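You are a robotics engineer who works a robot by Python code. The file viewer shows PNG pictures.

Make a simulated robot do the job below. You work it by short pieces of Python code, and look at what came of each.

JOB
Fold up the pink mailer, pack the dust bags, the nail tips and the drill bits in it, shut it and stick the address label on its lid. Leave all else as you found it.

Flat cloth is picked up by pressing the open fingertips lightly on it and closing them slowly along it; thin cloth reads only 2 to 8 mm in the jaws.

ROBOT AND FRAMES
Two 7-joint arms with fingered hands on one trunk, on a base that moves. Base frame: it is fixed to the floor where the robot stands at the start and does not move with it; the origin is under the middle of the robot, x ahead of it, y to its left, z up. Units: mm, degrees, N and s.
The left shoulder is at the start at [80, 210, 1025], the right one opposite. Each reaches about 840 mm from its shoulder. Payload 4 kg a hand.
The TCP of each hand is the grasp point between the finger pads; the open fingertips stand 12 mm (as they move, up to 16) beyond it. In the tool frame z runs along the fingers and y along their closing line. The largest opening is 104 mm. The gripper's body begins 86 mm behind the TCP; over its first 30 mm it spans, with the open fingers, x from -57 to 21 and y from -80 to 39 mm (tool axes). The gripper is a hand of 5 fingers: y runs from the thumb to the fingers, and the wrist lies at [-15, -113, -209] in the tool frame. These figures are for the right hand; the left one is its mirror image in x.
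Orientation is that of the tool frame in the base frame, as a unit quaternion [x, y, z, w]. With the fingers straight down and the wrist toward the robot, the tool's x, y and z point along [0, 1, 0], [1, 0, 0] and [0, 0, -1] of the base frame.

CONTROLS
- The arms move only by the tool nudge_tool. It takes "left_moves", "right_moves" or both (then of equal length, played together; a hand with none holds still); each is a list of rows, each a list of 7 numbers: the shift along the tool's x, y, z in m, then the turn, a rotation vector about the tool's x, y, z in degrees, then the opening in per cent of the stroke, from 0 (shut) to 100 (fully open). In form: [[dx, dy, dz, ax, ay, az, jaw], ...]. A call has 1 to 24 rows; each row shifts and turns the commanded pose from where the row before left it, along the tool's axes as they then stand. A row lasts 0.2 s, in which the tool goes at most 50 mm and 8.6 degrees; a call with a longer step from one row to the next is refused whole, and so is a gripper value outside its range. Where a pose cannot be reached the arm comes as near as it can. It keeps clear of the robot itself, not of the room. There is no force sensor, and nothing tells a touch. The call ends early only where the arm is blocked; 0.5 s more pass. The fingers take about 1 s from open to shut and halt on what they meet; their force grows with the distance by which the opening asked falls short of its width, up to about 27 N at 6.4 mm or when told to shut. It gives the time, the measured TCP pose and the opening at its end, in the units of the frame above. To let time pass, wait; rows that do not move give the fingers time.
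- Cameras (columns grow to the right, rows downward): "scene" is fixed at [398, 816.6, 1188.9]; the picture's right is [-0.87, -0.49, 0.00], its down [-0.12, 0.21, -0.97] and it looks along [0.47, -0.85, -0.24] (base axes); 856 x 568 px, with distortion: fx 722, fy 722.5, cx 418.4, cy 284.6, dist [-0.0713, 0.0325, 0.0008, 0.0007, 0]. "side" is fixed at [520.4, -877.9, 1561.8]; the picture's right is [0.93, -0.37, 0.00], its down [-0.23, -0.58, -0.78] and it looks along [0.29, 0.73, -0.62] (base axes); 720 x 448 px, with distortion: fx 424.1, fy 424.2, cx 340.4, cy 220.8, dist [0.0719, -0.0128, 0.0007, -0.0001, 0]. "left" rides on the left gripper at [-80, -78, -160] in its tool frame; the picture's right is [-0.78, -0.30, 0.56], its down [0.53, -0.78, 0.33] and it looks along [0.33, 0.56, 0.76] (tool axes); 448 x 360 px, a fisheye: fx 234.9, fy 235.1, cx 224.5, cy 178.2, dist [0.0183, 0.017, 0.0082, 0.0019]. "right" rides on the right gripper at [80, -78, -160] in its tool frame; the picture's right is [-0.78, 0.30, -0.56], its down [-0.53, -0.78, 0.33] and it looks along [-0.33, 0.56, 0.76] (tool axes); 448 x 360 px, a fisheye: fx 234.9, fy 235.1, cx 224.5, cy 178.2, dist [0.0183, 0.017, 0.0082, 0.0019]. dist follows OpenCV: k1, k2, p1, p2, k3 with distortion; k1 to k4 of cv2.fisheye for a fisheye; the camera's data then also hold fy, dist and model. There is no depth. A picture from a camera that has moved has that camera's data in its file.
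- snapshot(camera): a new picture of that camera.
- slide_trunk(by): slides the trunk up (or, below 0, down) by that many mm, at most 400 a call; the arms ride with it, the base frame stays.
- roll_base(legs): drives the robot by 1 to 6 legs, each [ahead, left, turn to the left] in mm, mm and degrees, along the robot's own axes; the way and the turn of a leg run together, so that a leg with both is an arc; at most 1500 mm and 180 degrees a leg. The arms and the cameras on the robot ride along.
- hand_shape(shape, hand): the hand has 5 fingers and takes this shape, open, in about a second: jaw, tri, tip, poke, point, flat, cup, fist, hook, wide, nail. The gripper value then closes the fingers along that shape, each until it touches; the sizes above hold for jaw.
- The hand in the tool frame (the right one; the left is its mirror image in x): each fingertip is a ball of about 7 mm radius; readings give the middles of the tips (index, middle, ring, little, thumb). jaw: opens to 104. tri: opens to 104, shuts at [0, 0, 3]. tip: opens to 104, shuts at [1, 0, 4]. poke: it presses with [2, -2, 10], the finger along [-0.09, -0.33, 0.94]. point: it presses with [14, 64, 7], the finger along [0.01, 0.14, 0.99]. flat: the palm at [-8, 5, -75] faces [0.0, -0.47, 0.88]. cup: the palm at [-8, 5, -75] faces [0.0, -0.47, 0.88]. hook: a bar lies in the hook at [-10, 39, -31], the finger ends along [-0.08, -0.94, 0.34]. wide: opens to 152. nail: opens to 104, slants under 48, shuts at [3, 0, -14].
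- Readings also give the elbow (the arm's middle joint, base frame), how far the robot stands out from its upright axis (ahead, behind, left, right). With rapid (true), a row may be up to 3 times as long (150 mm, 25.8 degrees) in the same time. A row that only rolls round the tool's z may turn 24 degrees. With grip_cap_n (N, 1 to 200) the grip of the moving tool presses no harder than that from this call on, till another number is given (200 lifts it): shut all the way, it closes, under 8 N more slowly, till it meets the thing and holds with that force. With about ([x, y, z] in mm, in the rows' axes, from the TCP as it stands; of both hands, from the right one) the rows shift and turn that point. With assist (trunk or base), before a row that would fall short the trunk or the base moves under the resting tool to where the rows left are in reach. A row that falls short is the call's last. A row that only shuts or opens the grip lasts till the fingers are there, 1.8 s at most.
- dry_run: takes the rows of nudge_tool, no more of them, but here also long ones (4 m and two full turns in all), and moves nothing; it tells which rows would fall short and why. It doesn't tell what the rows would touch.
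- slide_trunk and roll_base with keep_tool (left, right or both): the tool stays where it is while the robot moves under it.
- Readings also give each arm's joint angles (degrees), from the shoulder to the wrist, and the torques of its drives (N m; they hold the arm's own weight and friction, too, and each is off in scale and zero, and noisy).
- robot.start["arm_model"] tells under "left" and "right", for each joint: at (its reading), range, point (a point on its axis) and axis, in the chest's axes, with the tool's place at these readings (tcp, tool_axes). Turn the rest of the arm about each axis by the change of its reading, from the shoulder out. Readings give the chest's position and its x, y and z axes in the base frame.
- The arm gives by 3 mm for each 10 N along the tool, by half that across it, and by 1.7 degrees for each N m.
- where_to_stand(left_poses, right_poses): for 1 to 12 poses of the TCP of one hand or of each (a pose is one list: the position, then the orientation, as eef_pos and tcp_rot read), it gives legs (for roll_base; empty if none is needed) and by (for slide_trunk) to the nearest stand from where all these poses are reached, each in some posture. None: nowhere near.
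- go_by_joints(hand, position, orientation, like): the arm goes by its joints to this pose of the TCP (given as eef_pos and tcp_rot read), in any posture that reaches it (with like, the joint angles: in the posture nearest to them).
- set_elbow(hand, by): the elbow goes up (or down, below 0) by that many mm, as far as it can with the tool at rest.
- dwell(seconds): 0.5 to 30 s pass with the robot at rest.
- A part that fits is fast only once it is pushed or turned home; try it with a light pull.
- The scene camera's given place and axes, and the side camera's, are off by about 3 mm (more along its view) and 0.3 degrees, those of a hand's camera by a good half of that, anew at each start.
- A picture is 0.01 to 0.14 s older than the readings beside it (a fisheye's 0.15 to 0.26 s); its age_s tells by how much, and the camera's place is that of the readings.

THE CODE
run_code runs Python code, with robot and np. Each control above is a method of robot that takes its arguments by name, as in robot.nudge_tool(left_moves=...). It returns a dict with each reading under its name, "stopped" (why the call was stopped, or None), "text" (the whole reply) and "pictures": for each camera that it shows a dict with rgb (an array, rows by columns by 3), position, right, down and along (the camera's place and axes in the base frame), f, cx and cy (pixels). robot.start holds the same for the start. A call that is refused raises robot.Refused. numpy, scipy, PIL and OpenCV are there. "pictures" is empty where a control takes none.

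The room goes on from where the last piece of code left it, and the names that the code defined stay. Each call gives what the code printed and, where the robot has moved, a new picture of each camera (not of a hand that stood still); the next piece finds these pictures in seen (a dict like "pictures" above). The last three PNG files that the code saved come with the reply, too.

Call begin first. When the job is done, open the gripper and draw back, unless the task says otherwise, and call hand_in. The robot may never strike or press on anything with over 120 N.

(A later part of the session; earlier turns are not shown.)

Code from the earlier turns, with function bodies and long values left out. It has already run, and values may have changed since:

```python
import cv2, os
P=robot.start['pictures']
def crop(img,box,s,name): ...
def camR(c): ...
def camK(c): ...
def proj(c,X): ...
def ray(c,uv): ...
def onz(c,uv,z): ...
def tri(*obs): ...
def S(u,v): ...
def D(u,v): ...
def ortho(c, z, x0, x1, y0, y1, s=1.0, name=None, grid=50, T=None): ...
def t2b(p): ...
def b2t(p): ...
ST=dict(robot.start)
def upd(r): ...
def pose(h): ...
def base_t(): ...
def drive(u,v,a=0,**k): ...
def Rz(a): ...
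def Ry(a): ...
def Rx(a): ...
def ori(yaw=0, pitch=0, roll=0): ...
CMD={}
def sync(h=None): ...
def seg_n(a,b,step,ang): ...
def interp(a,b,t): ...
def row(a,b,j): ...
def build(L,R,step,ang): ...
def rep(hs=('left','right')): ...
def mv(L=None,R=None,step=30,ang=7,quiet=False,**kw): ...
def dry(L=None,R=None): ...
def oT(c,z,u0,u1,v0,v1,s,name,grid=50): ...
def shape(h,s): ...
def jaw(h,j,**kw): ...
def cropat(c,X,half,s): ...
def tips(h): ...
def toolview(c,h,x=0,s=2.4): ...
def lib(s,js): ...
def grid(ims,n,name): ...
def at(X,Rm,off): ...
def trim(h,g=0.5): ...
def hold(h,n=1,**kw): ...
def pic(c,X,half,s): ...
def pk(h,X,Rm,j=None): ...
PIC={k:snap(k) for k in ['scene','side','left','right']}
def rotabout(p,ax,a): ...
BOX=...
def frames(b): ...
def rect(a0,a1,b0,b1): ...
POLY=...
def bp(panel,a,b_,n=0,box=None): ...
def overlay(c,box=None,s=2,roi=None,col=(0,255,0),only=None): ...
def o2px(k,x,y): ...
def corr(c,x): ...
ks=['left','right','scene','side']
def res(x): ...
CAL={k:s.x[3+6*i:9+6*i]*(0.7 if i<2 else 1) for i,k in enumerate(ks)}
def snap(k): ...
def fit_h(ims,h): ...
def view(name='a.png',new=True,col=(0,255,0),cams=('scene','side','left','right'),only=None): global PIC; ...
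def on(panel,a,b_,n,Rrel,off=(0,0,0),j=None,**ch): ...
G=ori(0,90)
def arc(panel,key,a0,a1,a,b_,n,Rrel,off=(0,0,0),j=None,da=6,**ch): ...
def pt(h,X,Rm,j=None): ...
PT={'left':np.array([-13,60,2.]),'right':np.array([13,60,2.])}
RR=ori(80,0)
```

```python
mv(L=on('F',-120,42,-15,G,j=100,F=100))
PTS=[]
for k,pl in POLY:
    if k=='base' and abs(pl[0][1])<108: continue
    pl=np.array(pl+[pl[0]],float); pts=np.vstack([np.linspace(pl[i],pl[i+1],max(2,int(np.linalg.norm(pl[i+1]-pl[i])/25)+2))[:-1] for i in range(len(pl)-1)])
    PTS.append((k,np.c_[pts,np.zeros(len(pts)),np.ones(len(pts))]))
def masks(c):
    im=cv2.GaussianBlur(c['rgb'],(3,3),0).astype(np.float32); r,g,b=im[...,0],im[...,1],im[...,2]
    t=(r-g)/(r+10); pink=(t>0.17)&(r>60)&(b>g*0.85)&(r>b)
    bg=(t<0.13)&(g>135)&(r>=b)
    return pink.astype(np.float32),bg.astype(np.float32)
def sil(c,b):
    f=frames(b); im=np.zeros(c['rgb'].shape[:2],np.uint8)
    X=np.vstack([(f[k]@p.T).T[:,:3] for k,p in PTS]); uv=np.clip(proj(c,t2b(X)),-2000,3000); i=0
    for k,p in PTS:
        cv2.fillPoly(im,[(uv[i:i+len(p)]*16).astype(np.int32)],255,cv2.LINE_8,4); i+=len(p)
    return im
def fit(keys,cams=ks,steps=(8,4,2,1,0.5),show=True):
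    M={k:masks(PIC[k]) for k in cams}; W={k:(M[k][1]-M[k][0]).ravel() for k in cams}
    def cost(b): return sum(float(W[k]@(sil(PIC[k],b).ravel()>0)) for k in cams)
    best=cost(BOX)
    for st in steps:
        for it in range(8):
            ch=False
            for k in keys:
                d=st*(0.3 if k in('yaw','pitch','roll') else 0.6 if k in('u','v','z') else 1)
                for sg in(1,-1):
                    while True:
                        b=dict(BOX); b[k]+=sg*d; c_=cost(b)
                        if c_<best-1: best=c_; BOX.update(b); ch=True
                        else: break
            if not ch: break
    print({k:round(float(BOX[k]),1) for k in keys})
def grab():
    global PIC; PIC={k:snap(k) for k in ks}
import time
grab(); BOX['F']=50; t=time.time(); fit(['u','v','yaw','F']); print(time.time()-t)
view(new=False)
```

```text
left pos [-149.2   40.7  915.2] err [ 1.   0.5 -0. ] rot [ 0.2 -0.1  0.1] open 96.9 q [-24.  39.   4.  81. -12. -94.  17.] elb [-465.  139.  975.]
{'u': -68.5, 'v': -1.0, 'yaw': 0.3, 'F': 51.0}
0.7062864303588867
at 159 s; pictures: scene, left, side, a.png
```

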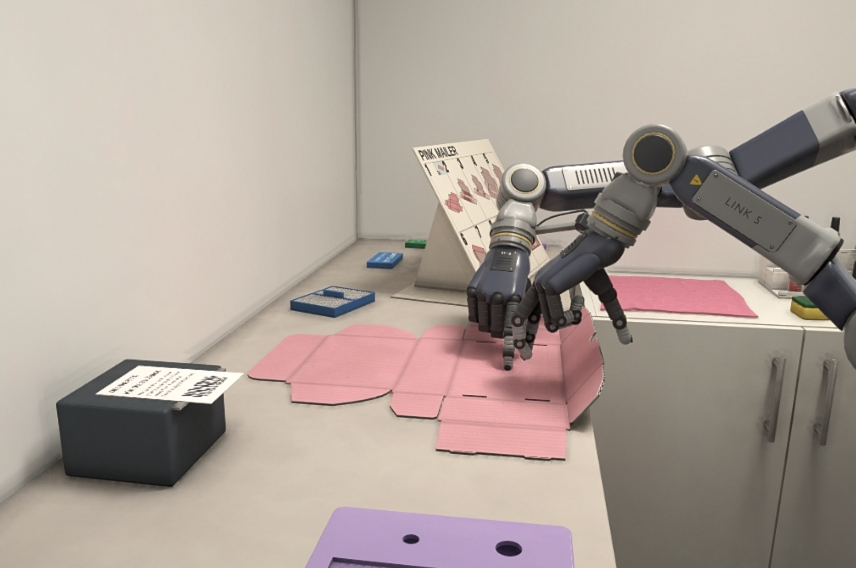

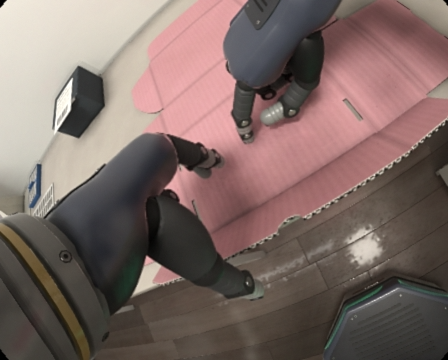

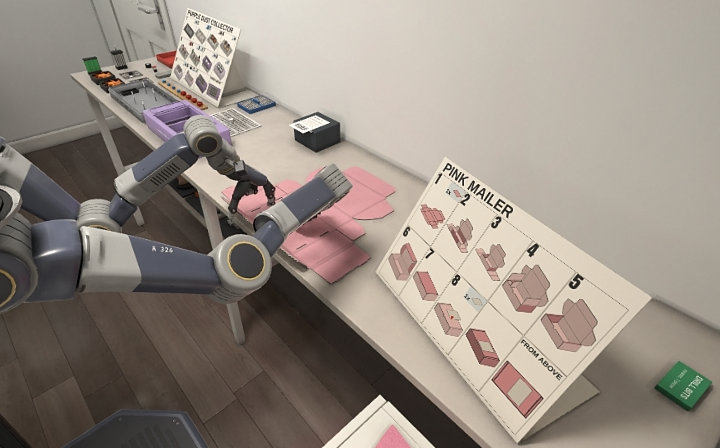

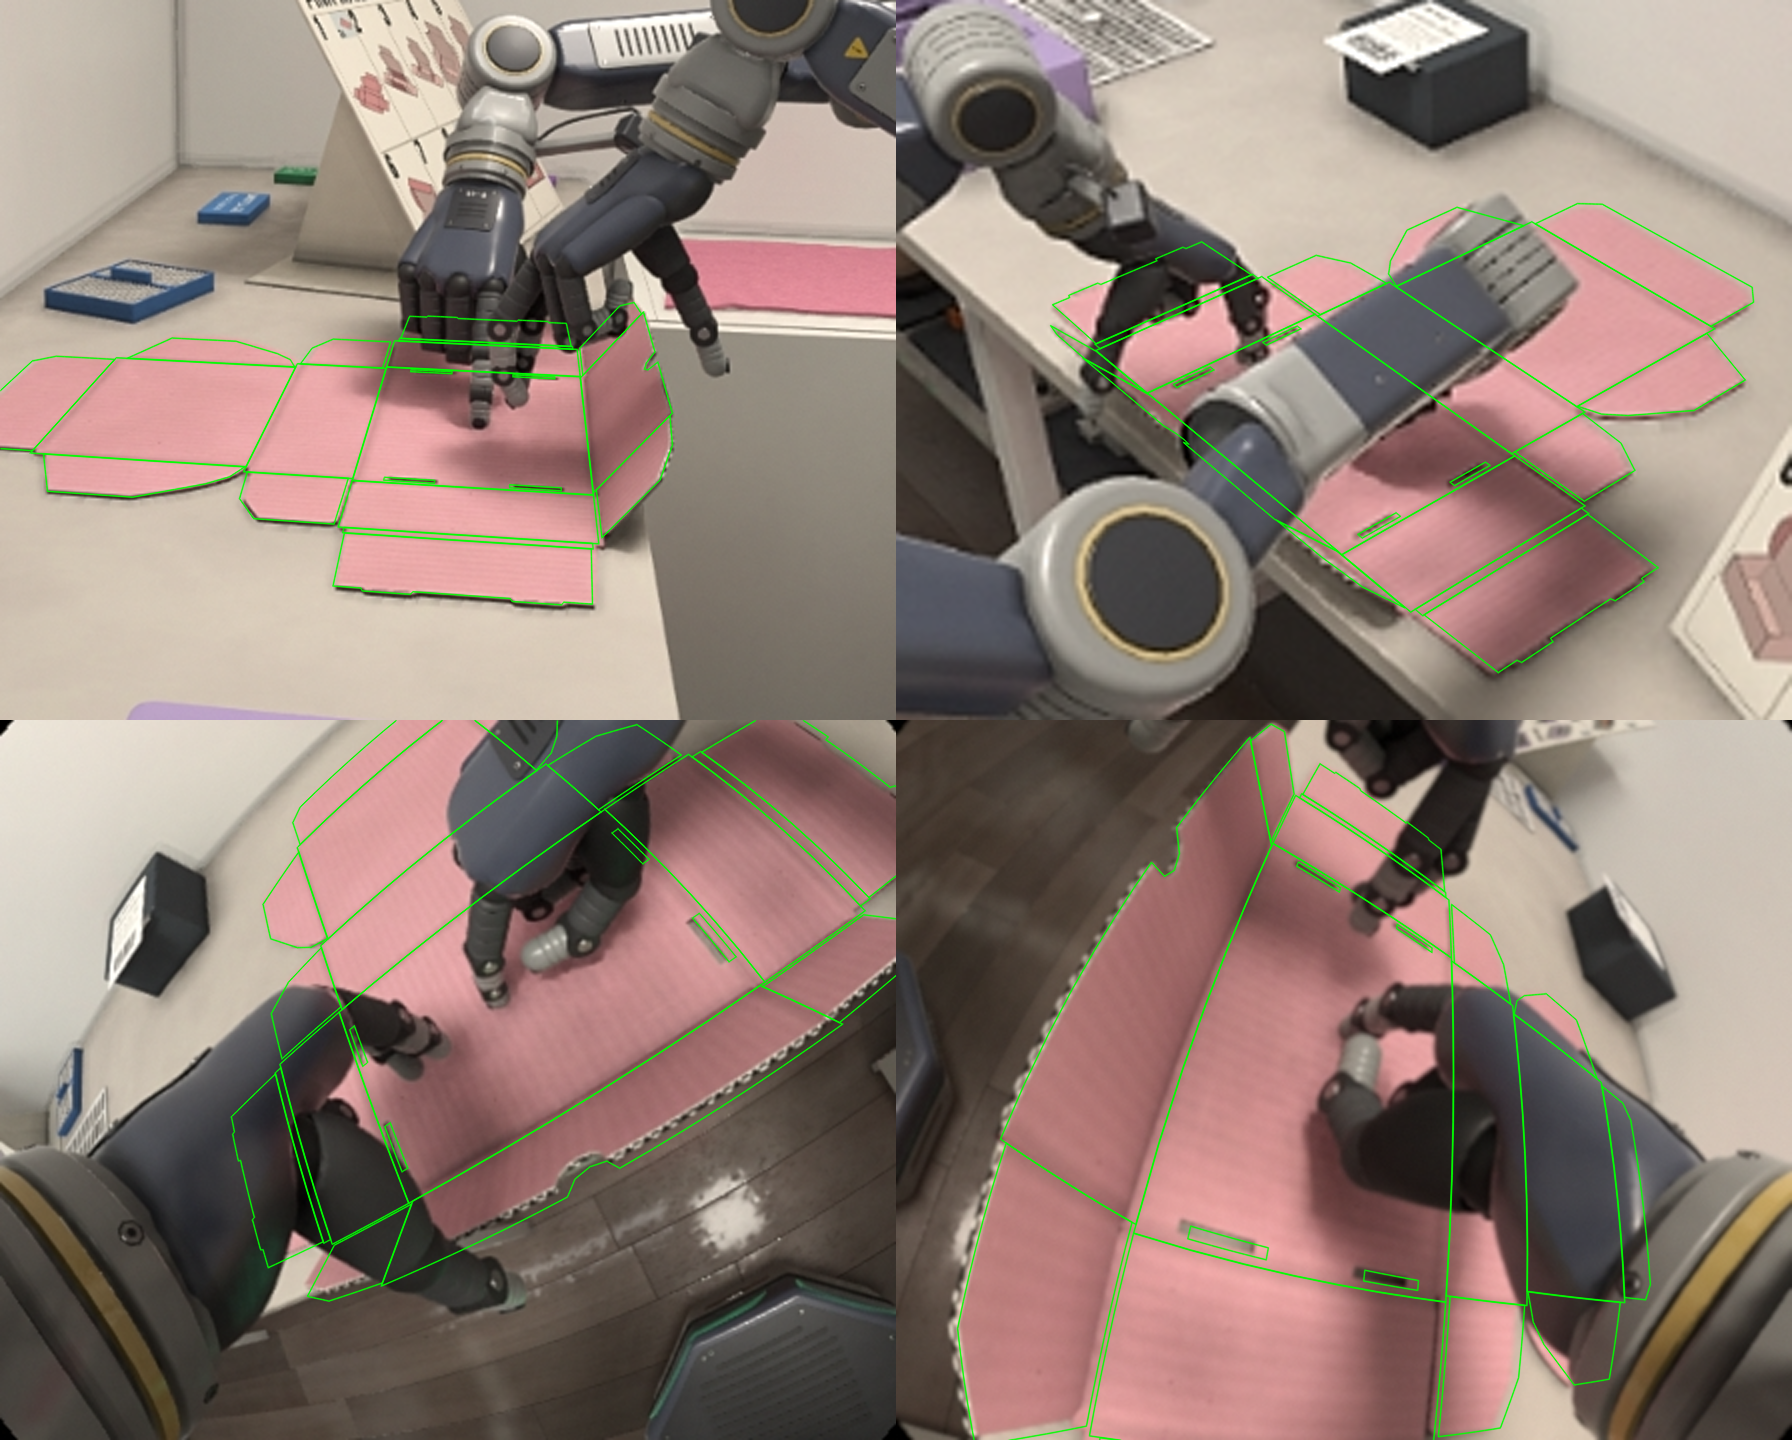

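```python
BOX.update(u=-70.5,v=-1,yaw=0.3,F=55)
TH_=np.array([0,-59,1.2])
def push(panel,key,a0,a1,a,b_,n,Rm,off,da=6,j=None,**ch):
    m=max(1,int(np.ceil(abs(a1-a0)/da)))
    return [(at(bp(panel,a,b_,n,dict(BOX,**dict(ch,**{key:a0+(a1-a0)*k/m}))),Rm,off),Rm,j) for k in range(1,m+1)]
RL=ori(0,5)
mv(L=push('F','F',60,70,-123,50,-10,RL,TH_),quiet=True)
mv(L=push('F','F',70,128,-123,50,-10,RL,TH_,da=5))
grab(); BOX['F']=125; fit(['F']); view('a.png',new=False,cams=('scene','right'))
mv(L=push('F','F',128,60,-123,50,-10,RL,TH_,da=8))
grab(); BOX['F']=90; fit(['F']); view('b.png',new=False,cams=('scene','right'))
```

```text
left pos [-59.8  49.8 915.7] err [-2.  1. -2.] rot [ 0.4 -0.  -0. ] open 95.6 q [-21.  42.   3.  70. -15. -72.  17.] elb [-451.  147.  985.]
{'F': 122.0}
left pos [-120.    49.5  912. ] err [-2.6  1.   1.3] rot [ 0.3 -0.2 -0. ] open 103.3 q [-23.  31.   2.  86. -16. -77.  19.] elb [-495.  154.  958.]
{'F': 86.5}
at 169 s; pictures: scene, right, left, side, a.png, b.png
```

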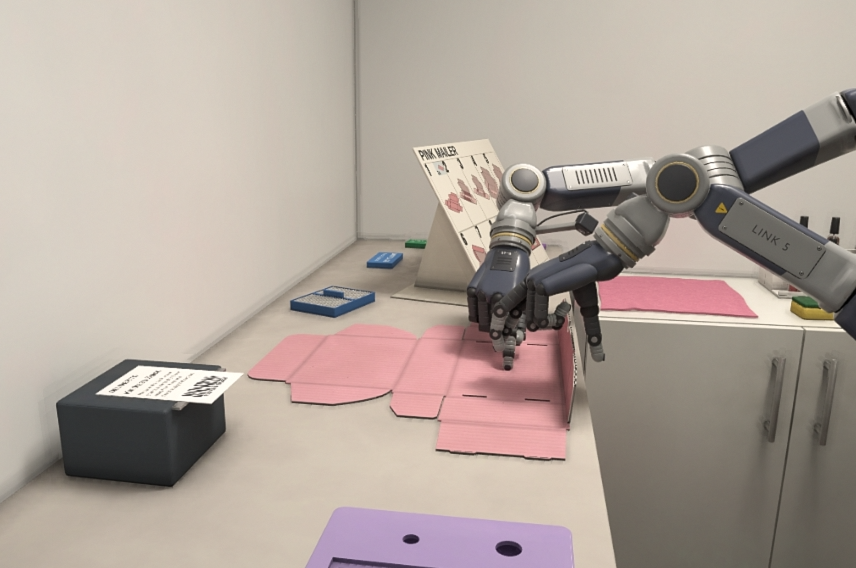

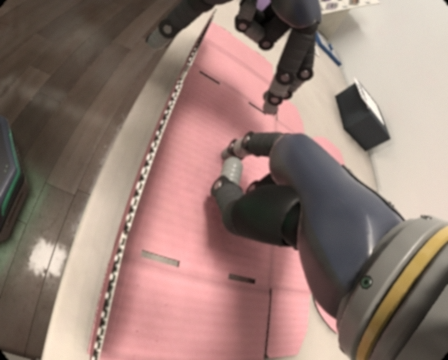

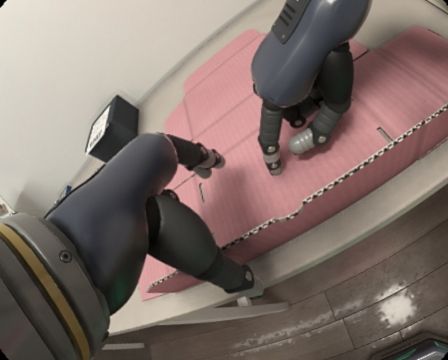

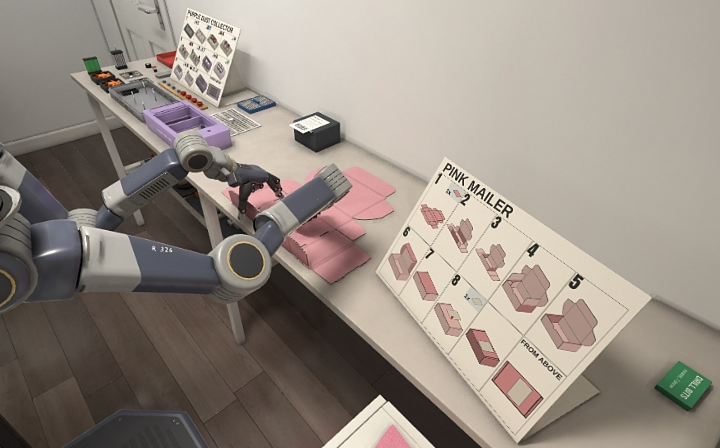

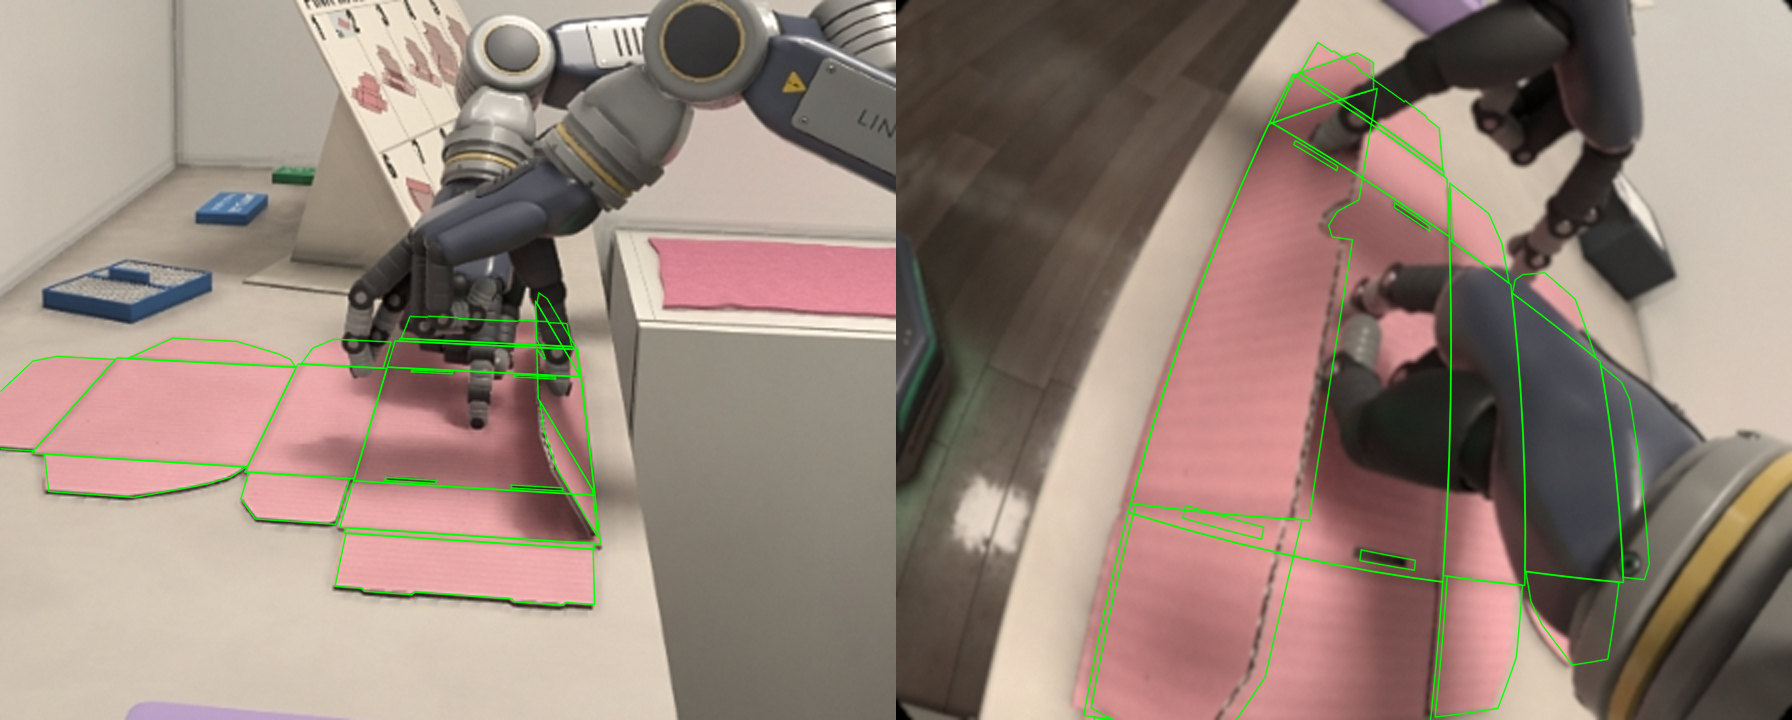

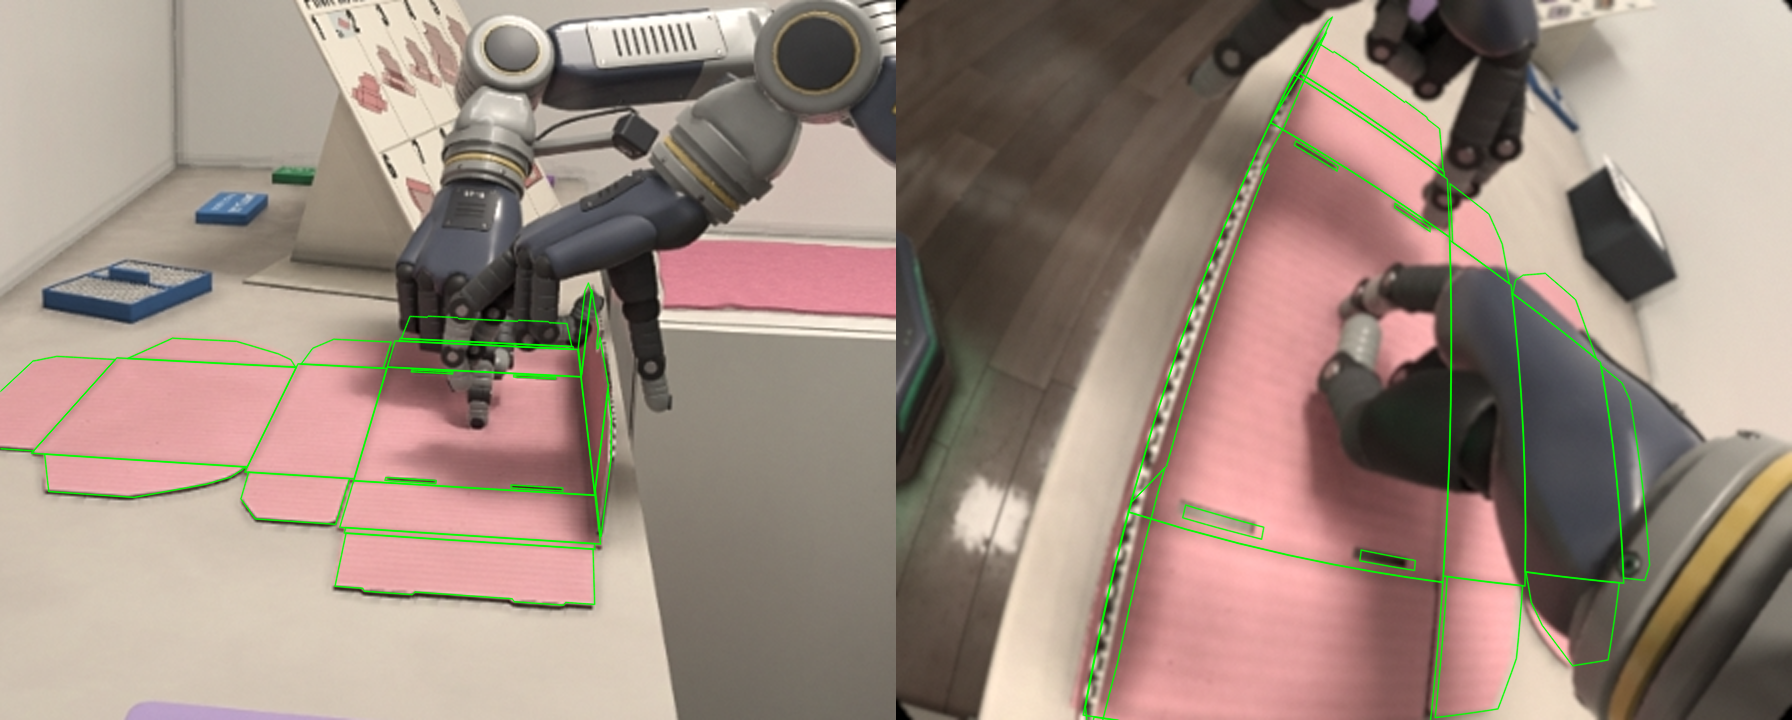

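```python
mv(L=(CMD['left'][0]+[0,0,60],None),R=pt('right',bp('base',0,0,60),RR),quiet=True)
mv(L=([-80,230,1030],ori(-20,0)),R=([-120,-110,1000],ori(10,0)))
drive(-580,30,0); sync()
shape('right','jaw'); shape('left','point')
grab(); fit(['u','v','yaw','F']); view(new=False)
oT(PIC['left'],935,100,360,180,420,3,'b.png',20);
```

```text
left pos [ -79.7  230.6 1029.4] err [ 0.3  0.6 -0.6] rot [-0.1 -0.   0.1] open 103.3 q [  3.  54.  11.  78.  10. -99. -27.] elb [-391.  220. 1029.]
right pos [-118.7 -110.1  998.9] err [ 1.3 -0.1 -1.1] rot [-0.1 -0.2 -0.1] open 95.8 q [ 31.  66. -67.  91.  41. -82.  37.] elb [-397. -368. 1091.]
base [-575.4   33.2    0.3]
right jaw 96.1 [[5.8, 58.8, 2.5], [-10.8, 55.2, 4.0], [-27.0, 50.8, 2.2], [-43.0, 49.9, -16.4], [0.5, -55.7, 3.2]]
left point 0.0 [[-14.3, 66.2, -1.5], [9.3, -8.1, -52.0], [25.5, -11.5, -57.8], [38.2, -11.2, -61.2], [-17.9, 33.9, -26.9]]
{'u': -70.8, 'v': -4.3, 'yaw': 0.1, 'F': 86.5}
at 178 s; pictures: scene, right, left, side, a.png, b.png
```

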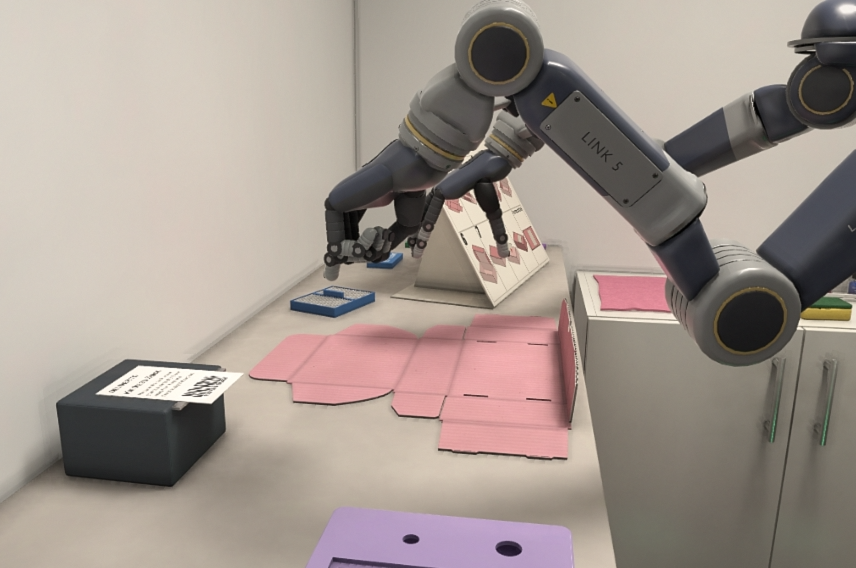

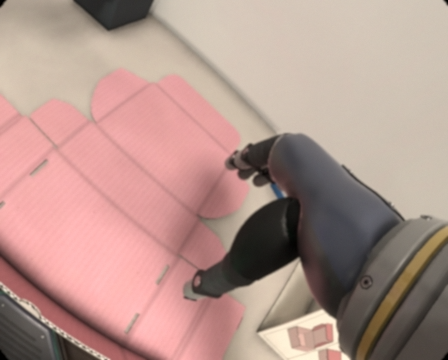

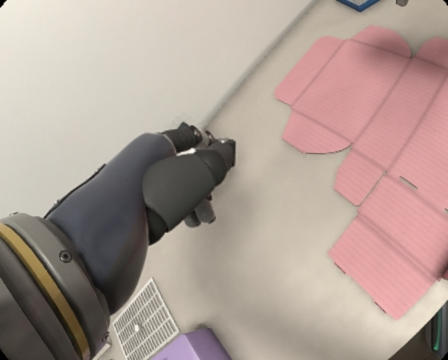

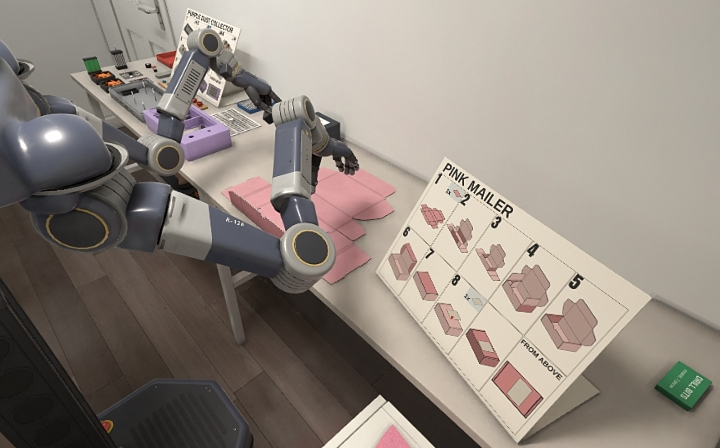

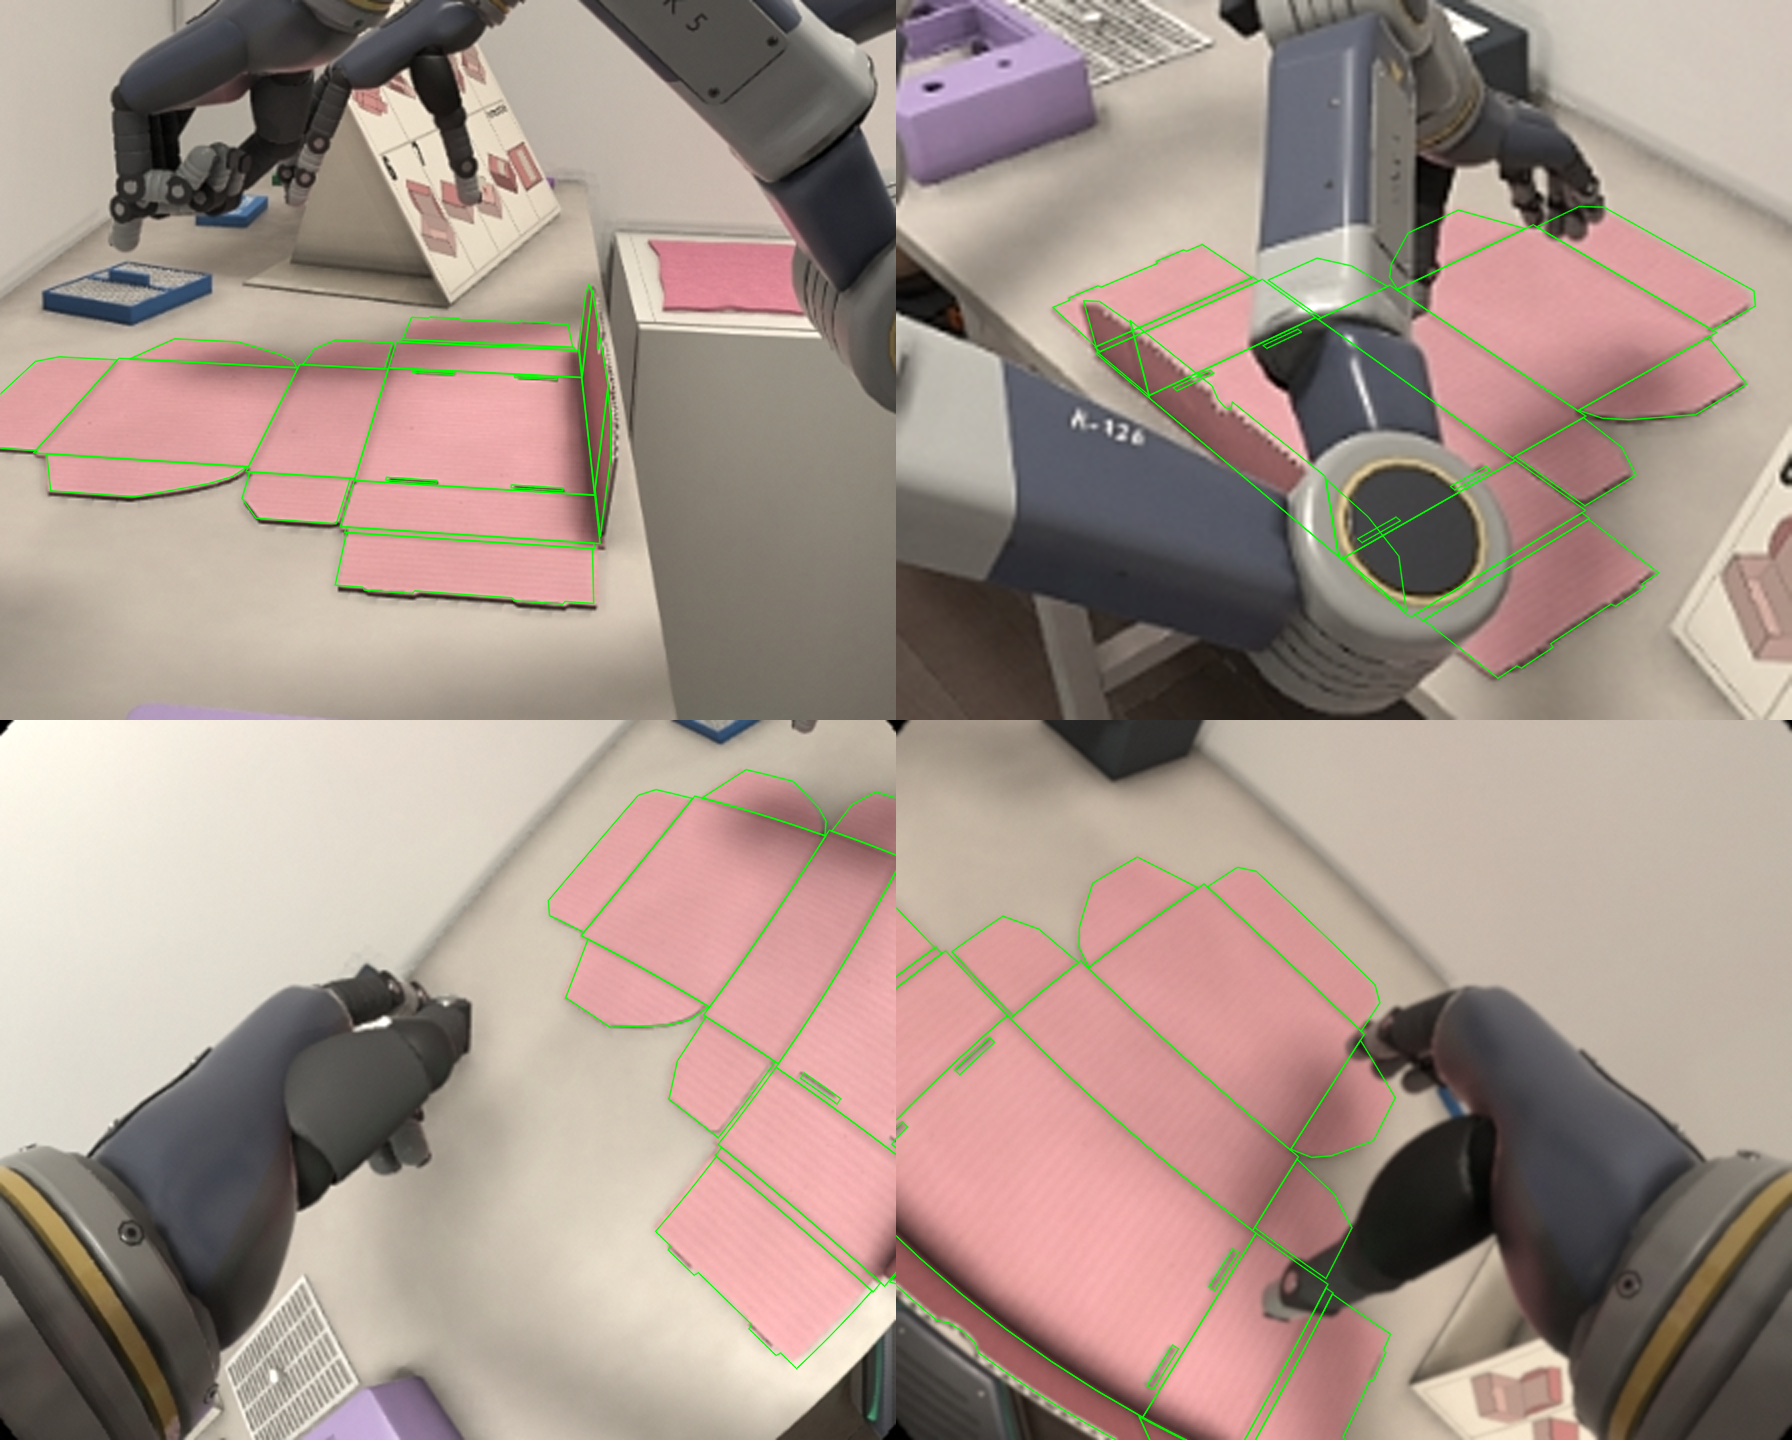

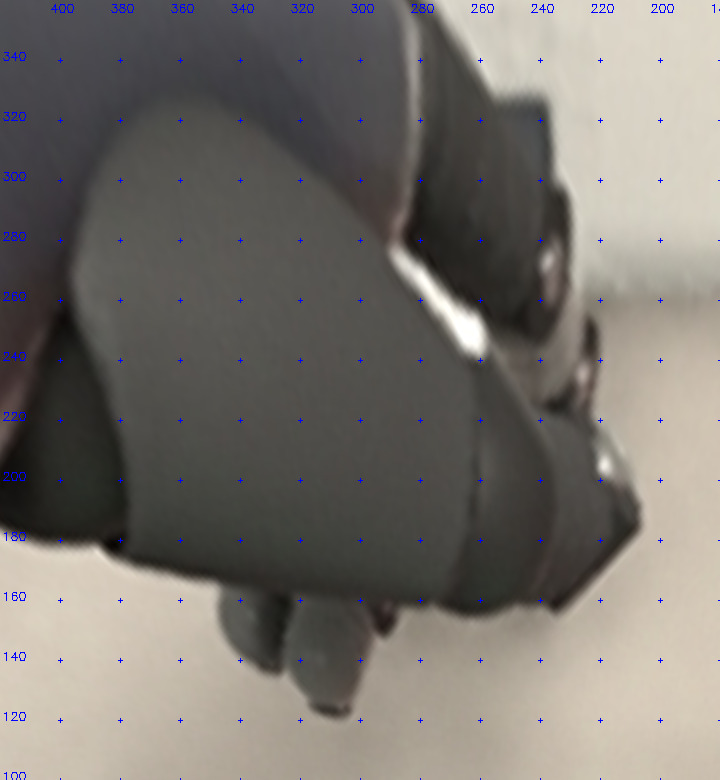

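```python
sc=corr(P['scene'],CAL['scene']); sd=corr(P['side'],CAL['side'])
for n,a,b in [('FL',(210,403),(447,178)),('FR',(244,373),(518,216)),('BR',(131,364),(650,162)),('BL',(95,392),(580,126))]:
    X,e=tri((sc,a),D(*b)); print(n,b2t(X),e)
BOX.update(v=-3)
PT={'left':np.array([-13.5,63,0.]),'right':np.array([13,60,2.])}
RL=ori(-70,15)
pathL=[pt('left',bp('LID',195,200,60),RL),pt('left',bp('LID',195,140,6),RL)]+[pt('left',bp('LID',190,128,-10,dict(BOX,B=b)),ori(y,p)) for b,y,p in[(20,-72,30),(45,-78,45),(70,-82,45),(90,-85,45),(110,-88,45),(135,-88,45)]]
G=ori(0,90)
dry(L=pathL); dry(R=[on('F',-190,85,-1.3,G),on('F',-118,85,-1.3,G)])
for p_ in pathL: print(p_[0], p_[0]+p_[1]@np.array([15,-113,-209]))
```

```text
FL [186.  335.1 936. ] [0.7, 0.7]
FR [185.2 258.3 936.8] [0.2, 0.2]
BR [303.9 263.8 937.9] [2.9, 2.9]
BL [300.5 335.6 938.2] [0.7, 0.7]
left hand would fall short: row 1, 2, 3, 4, 5 (row 1: joint 4 at its end (1 is at the shoulder); short by 11.0 mm and 4.0 degrees; another posture of the arm reaches the last pose; with assist the robot looks for a place from which the rows are in reach)
left fingertips at the last pose, as now bent (base frame): [[668.0, 104.0, 959.0], [656.0, 195.0, 943.0], [669.0, 206.0, 945.0], [680.0, 213.0, 947.0], [649.0, 141.0, 955.0]]
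every row is in reach
right fingertips at the last pose, as now bent (base frame): [[673.0, 67.0, 911.0], [679.0, 51.0, 910.0], [685.0, 36.0, 914.0], [687.0, 20.0, 933.0], [564.0, 20.0, 906.0]]
[115.5 259.3 907.4] [  73.8  417.8 1080. ]
[115.7 199.3 853.4] [  74.   357.8 1026. ]
[111.  181.5 863.7] [ 62.8 378.6 988.2]
[ 94.8 171.8 896.7] [ 62.2 397.6 964.6]
[ 56.7 171.3 928.2] [ 39.8 398.9 996.1]
[ 18.7 170.8 938.9] [  13.8  398.9 1006.7]
[-20.4 170.1 935.1] [ -13.4  398.2 1002.9]
[-66.5 170.  910.9] [-59.4 398.  978.7]
at 178 s; pictures: scene, side
```

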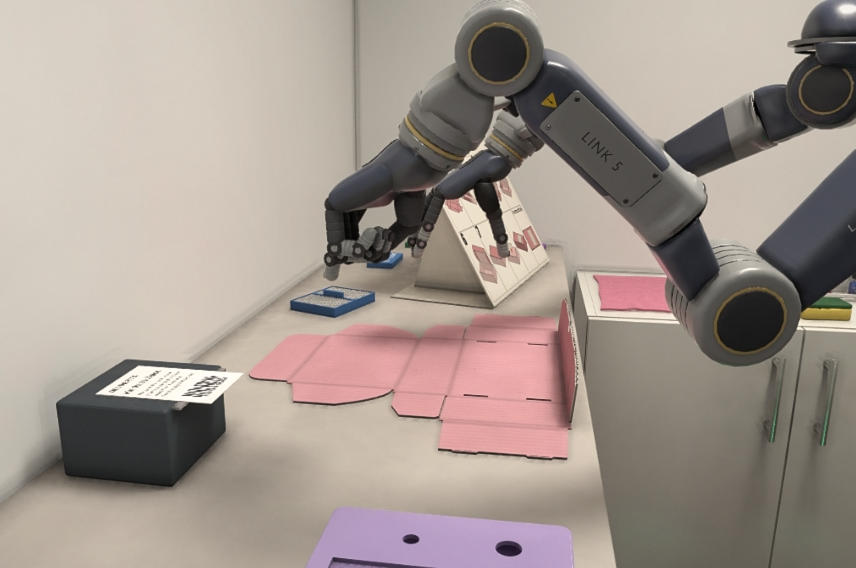

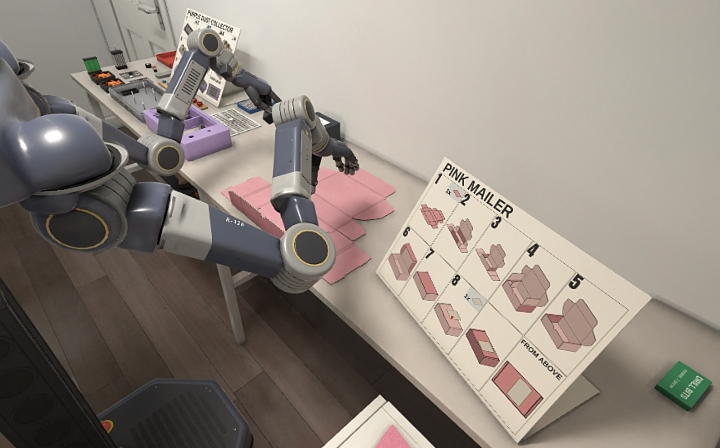

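```python
mv(L=([-40,240,1030],ori(-45,10)),R=([-120,-20,1000],ori(0,0),50),quiet=True)
drive(-495,70,0); sync()
RL=ori(-65,15)
pathL=[pt('left',bp('LID',180,185,70),RL),pt('left',bp('LID',180,175,8),RL),pt('left',bp('LID',180,132,6),RL)]+[pt('left',bp('LID',180,122,-10,dict(BOX,B=b)),ori(y,p)) for b,y,p in[(20,-70,30),(45,-76,45),(70,-80,45),(90,-85,45),(110,-88,45),(135,-88,45)]]
dry(L=pathL); dry(R=[on('F',-190,85,-1.3,G),on('F',-118,85,-1.3,G)]); rep()
```

```text
base [-499.7   64.4    0.5]
every row is in reach
left fingertips at the last pose, as now bent (base frame): [[677.0, 101.0, 949.0], [664.0, 193.0, 941.0], [677.0, 205.0, 942.0], [687.0, 211.0, 946.0], [658.0, 138.0, 946.0]]
every row is in reach
right fingertips at the last pose, as now bent (base frame): [[649.0, 60.0, 909.0], [655.0, 44.0, 909.0], [661.0, 29.0, 913.0], [668.0, 15.0, 925.0], [589.0, 31.0, 906.0]]
left pos [  40.8  278.8 1030.9] err [0. 0. 0.] rot [0. 0. 0.] open 0.0 q [   5.   44.   16.   94.   32. -110.  -46.] elb [-227.  292.  992.]
right pos [-39.2  14.  999.7] err [0. 0. 0.] rot [0. 0. 0.] open 51.2 q [  24.   60.  -72.  113.   29. -105.   65.] elb [-190. -263. 1070.]
at 181 s; pictures: scene, right, left, side
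```

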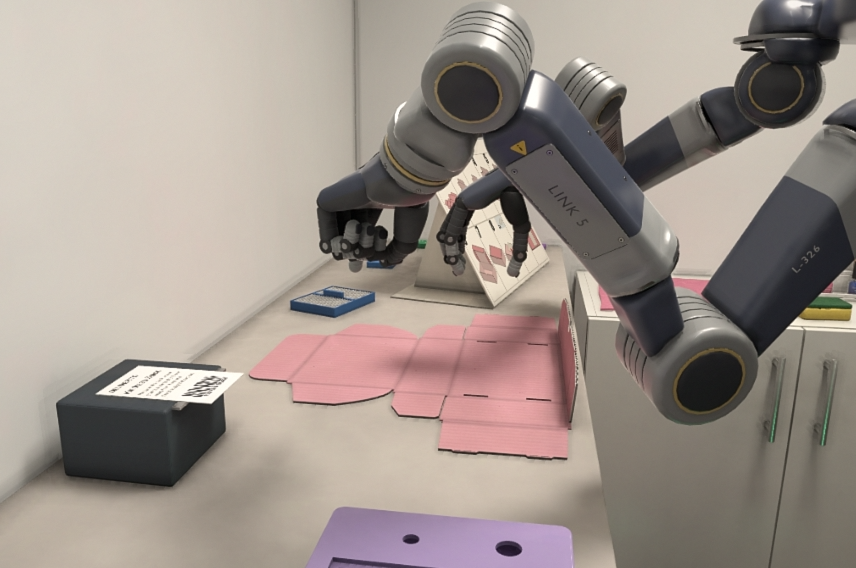

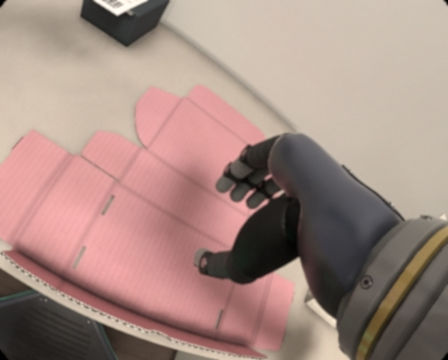

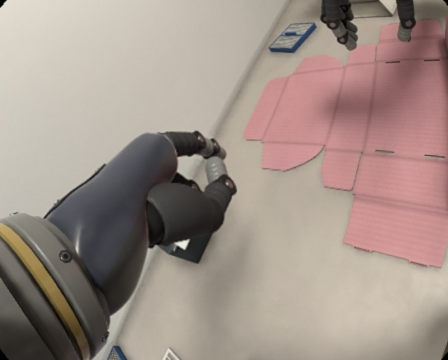

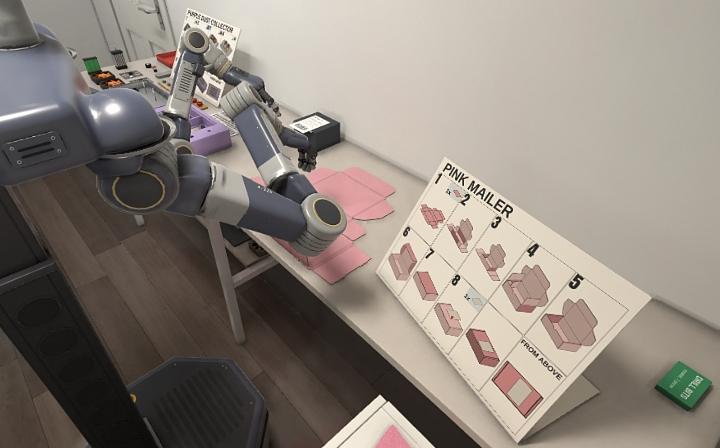

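```python
def elbow(h,by):
    r=upd(robot.set_elbow(hand=h,by=by)); rep([h])
elbow('left',140)
mv(L=pathL[0],R=on('F',-170,85,-1.3,G,j=30))
mv(L=pathL[1],R=on('F',-112,85,-1.3,G),step=12)
jaw('right',0,grip_cap_n=10); print(ST['right_opening'],ST['right_fingertips'])
view()
```

```text
left pos [  40.3  279.1 1031. ] err [-0.5  0.3  0.1] rot [0. 0. 0.] open 0.0 q [ 62.  72. -73.  94.  87. -62. -20.] elb [-305.  533. 1125.]
left pos [ 95.4 244.4 918.1] err [0.2 1.1 0.7] rot [-0.1  0.   0.2] open 0.0 q [ 46.  61. -71.  63. 101. -63. -64.] elb [-255.  475. 1069.]
right pos [-149.    82.   964.6] err [-0.3  0.2  1.5] rot [ 0.1 -0.2 -0.2] open 30.4 q [   7.   62.  -89.  122.   23. -116.   96.] elb [-159. -199. 1079.]
left pos [ 96.6 232.  855.5] err [ 1.4 -1.3  0.1] rot [-0.1  0.   0.2] open 0.0 q [ 42.  55. -72.  57. 100. -59. -71.] elb [-254.  455. 1047.]
right pos [-144.4   83.3  905.6] err [0.8 1.5 0.4] rot [-0.  -0.3 -0.2] open 30.4 q [  12.   57. -100.  117.   15. -106.   98.] elb [-172. -209. 1062.]
0.0 [[6.0, 3.8, 3.8], [-11.2, 5.5, 3.3], [-27.7, 3.0, 1.0], [-43.6, 3.0, -12.4], [0.2, -11.8, 2.6]]
at 189 s; pictures: scene, right, left, side, a.png
```

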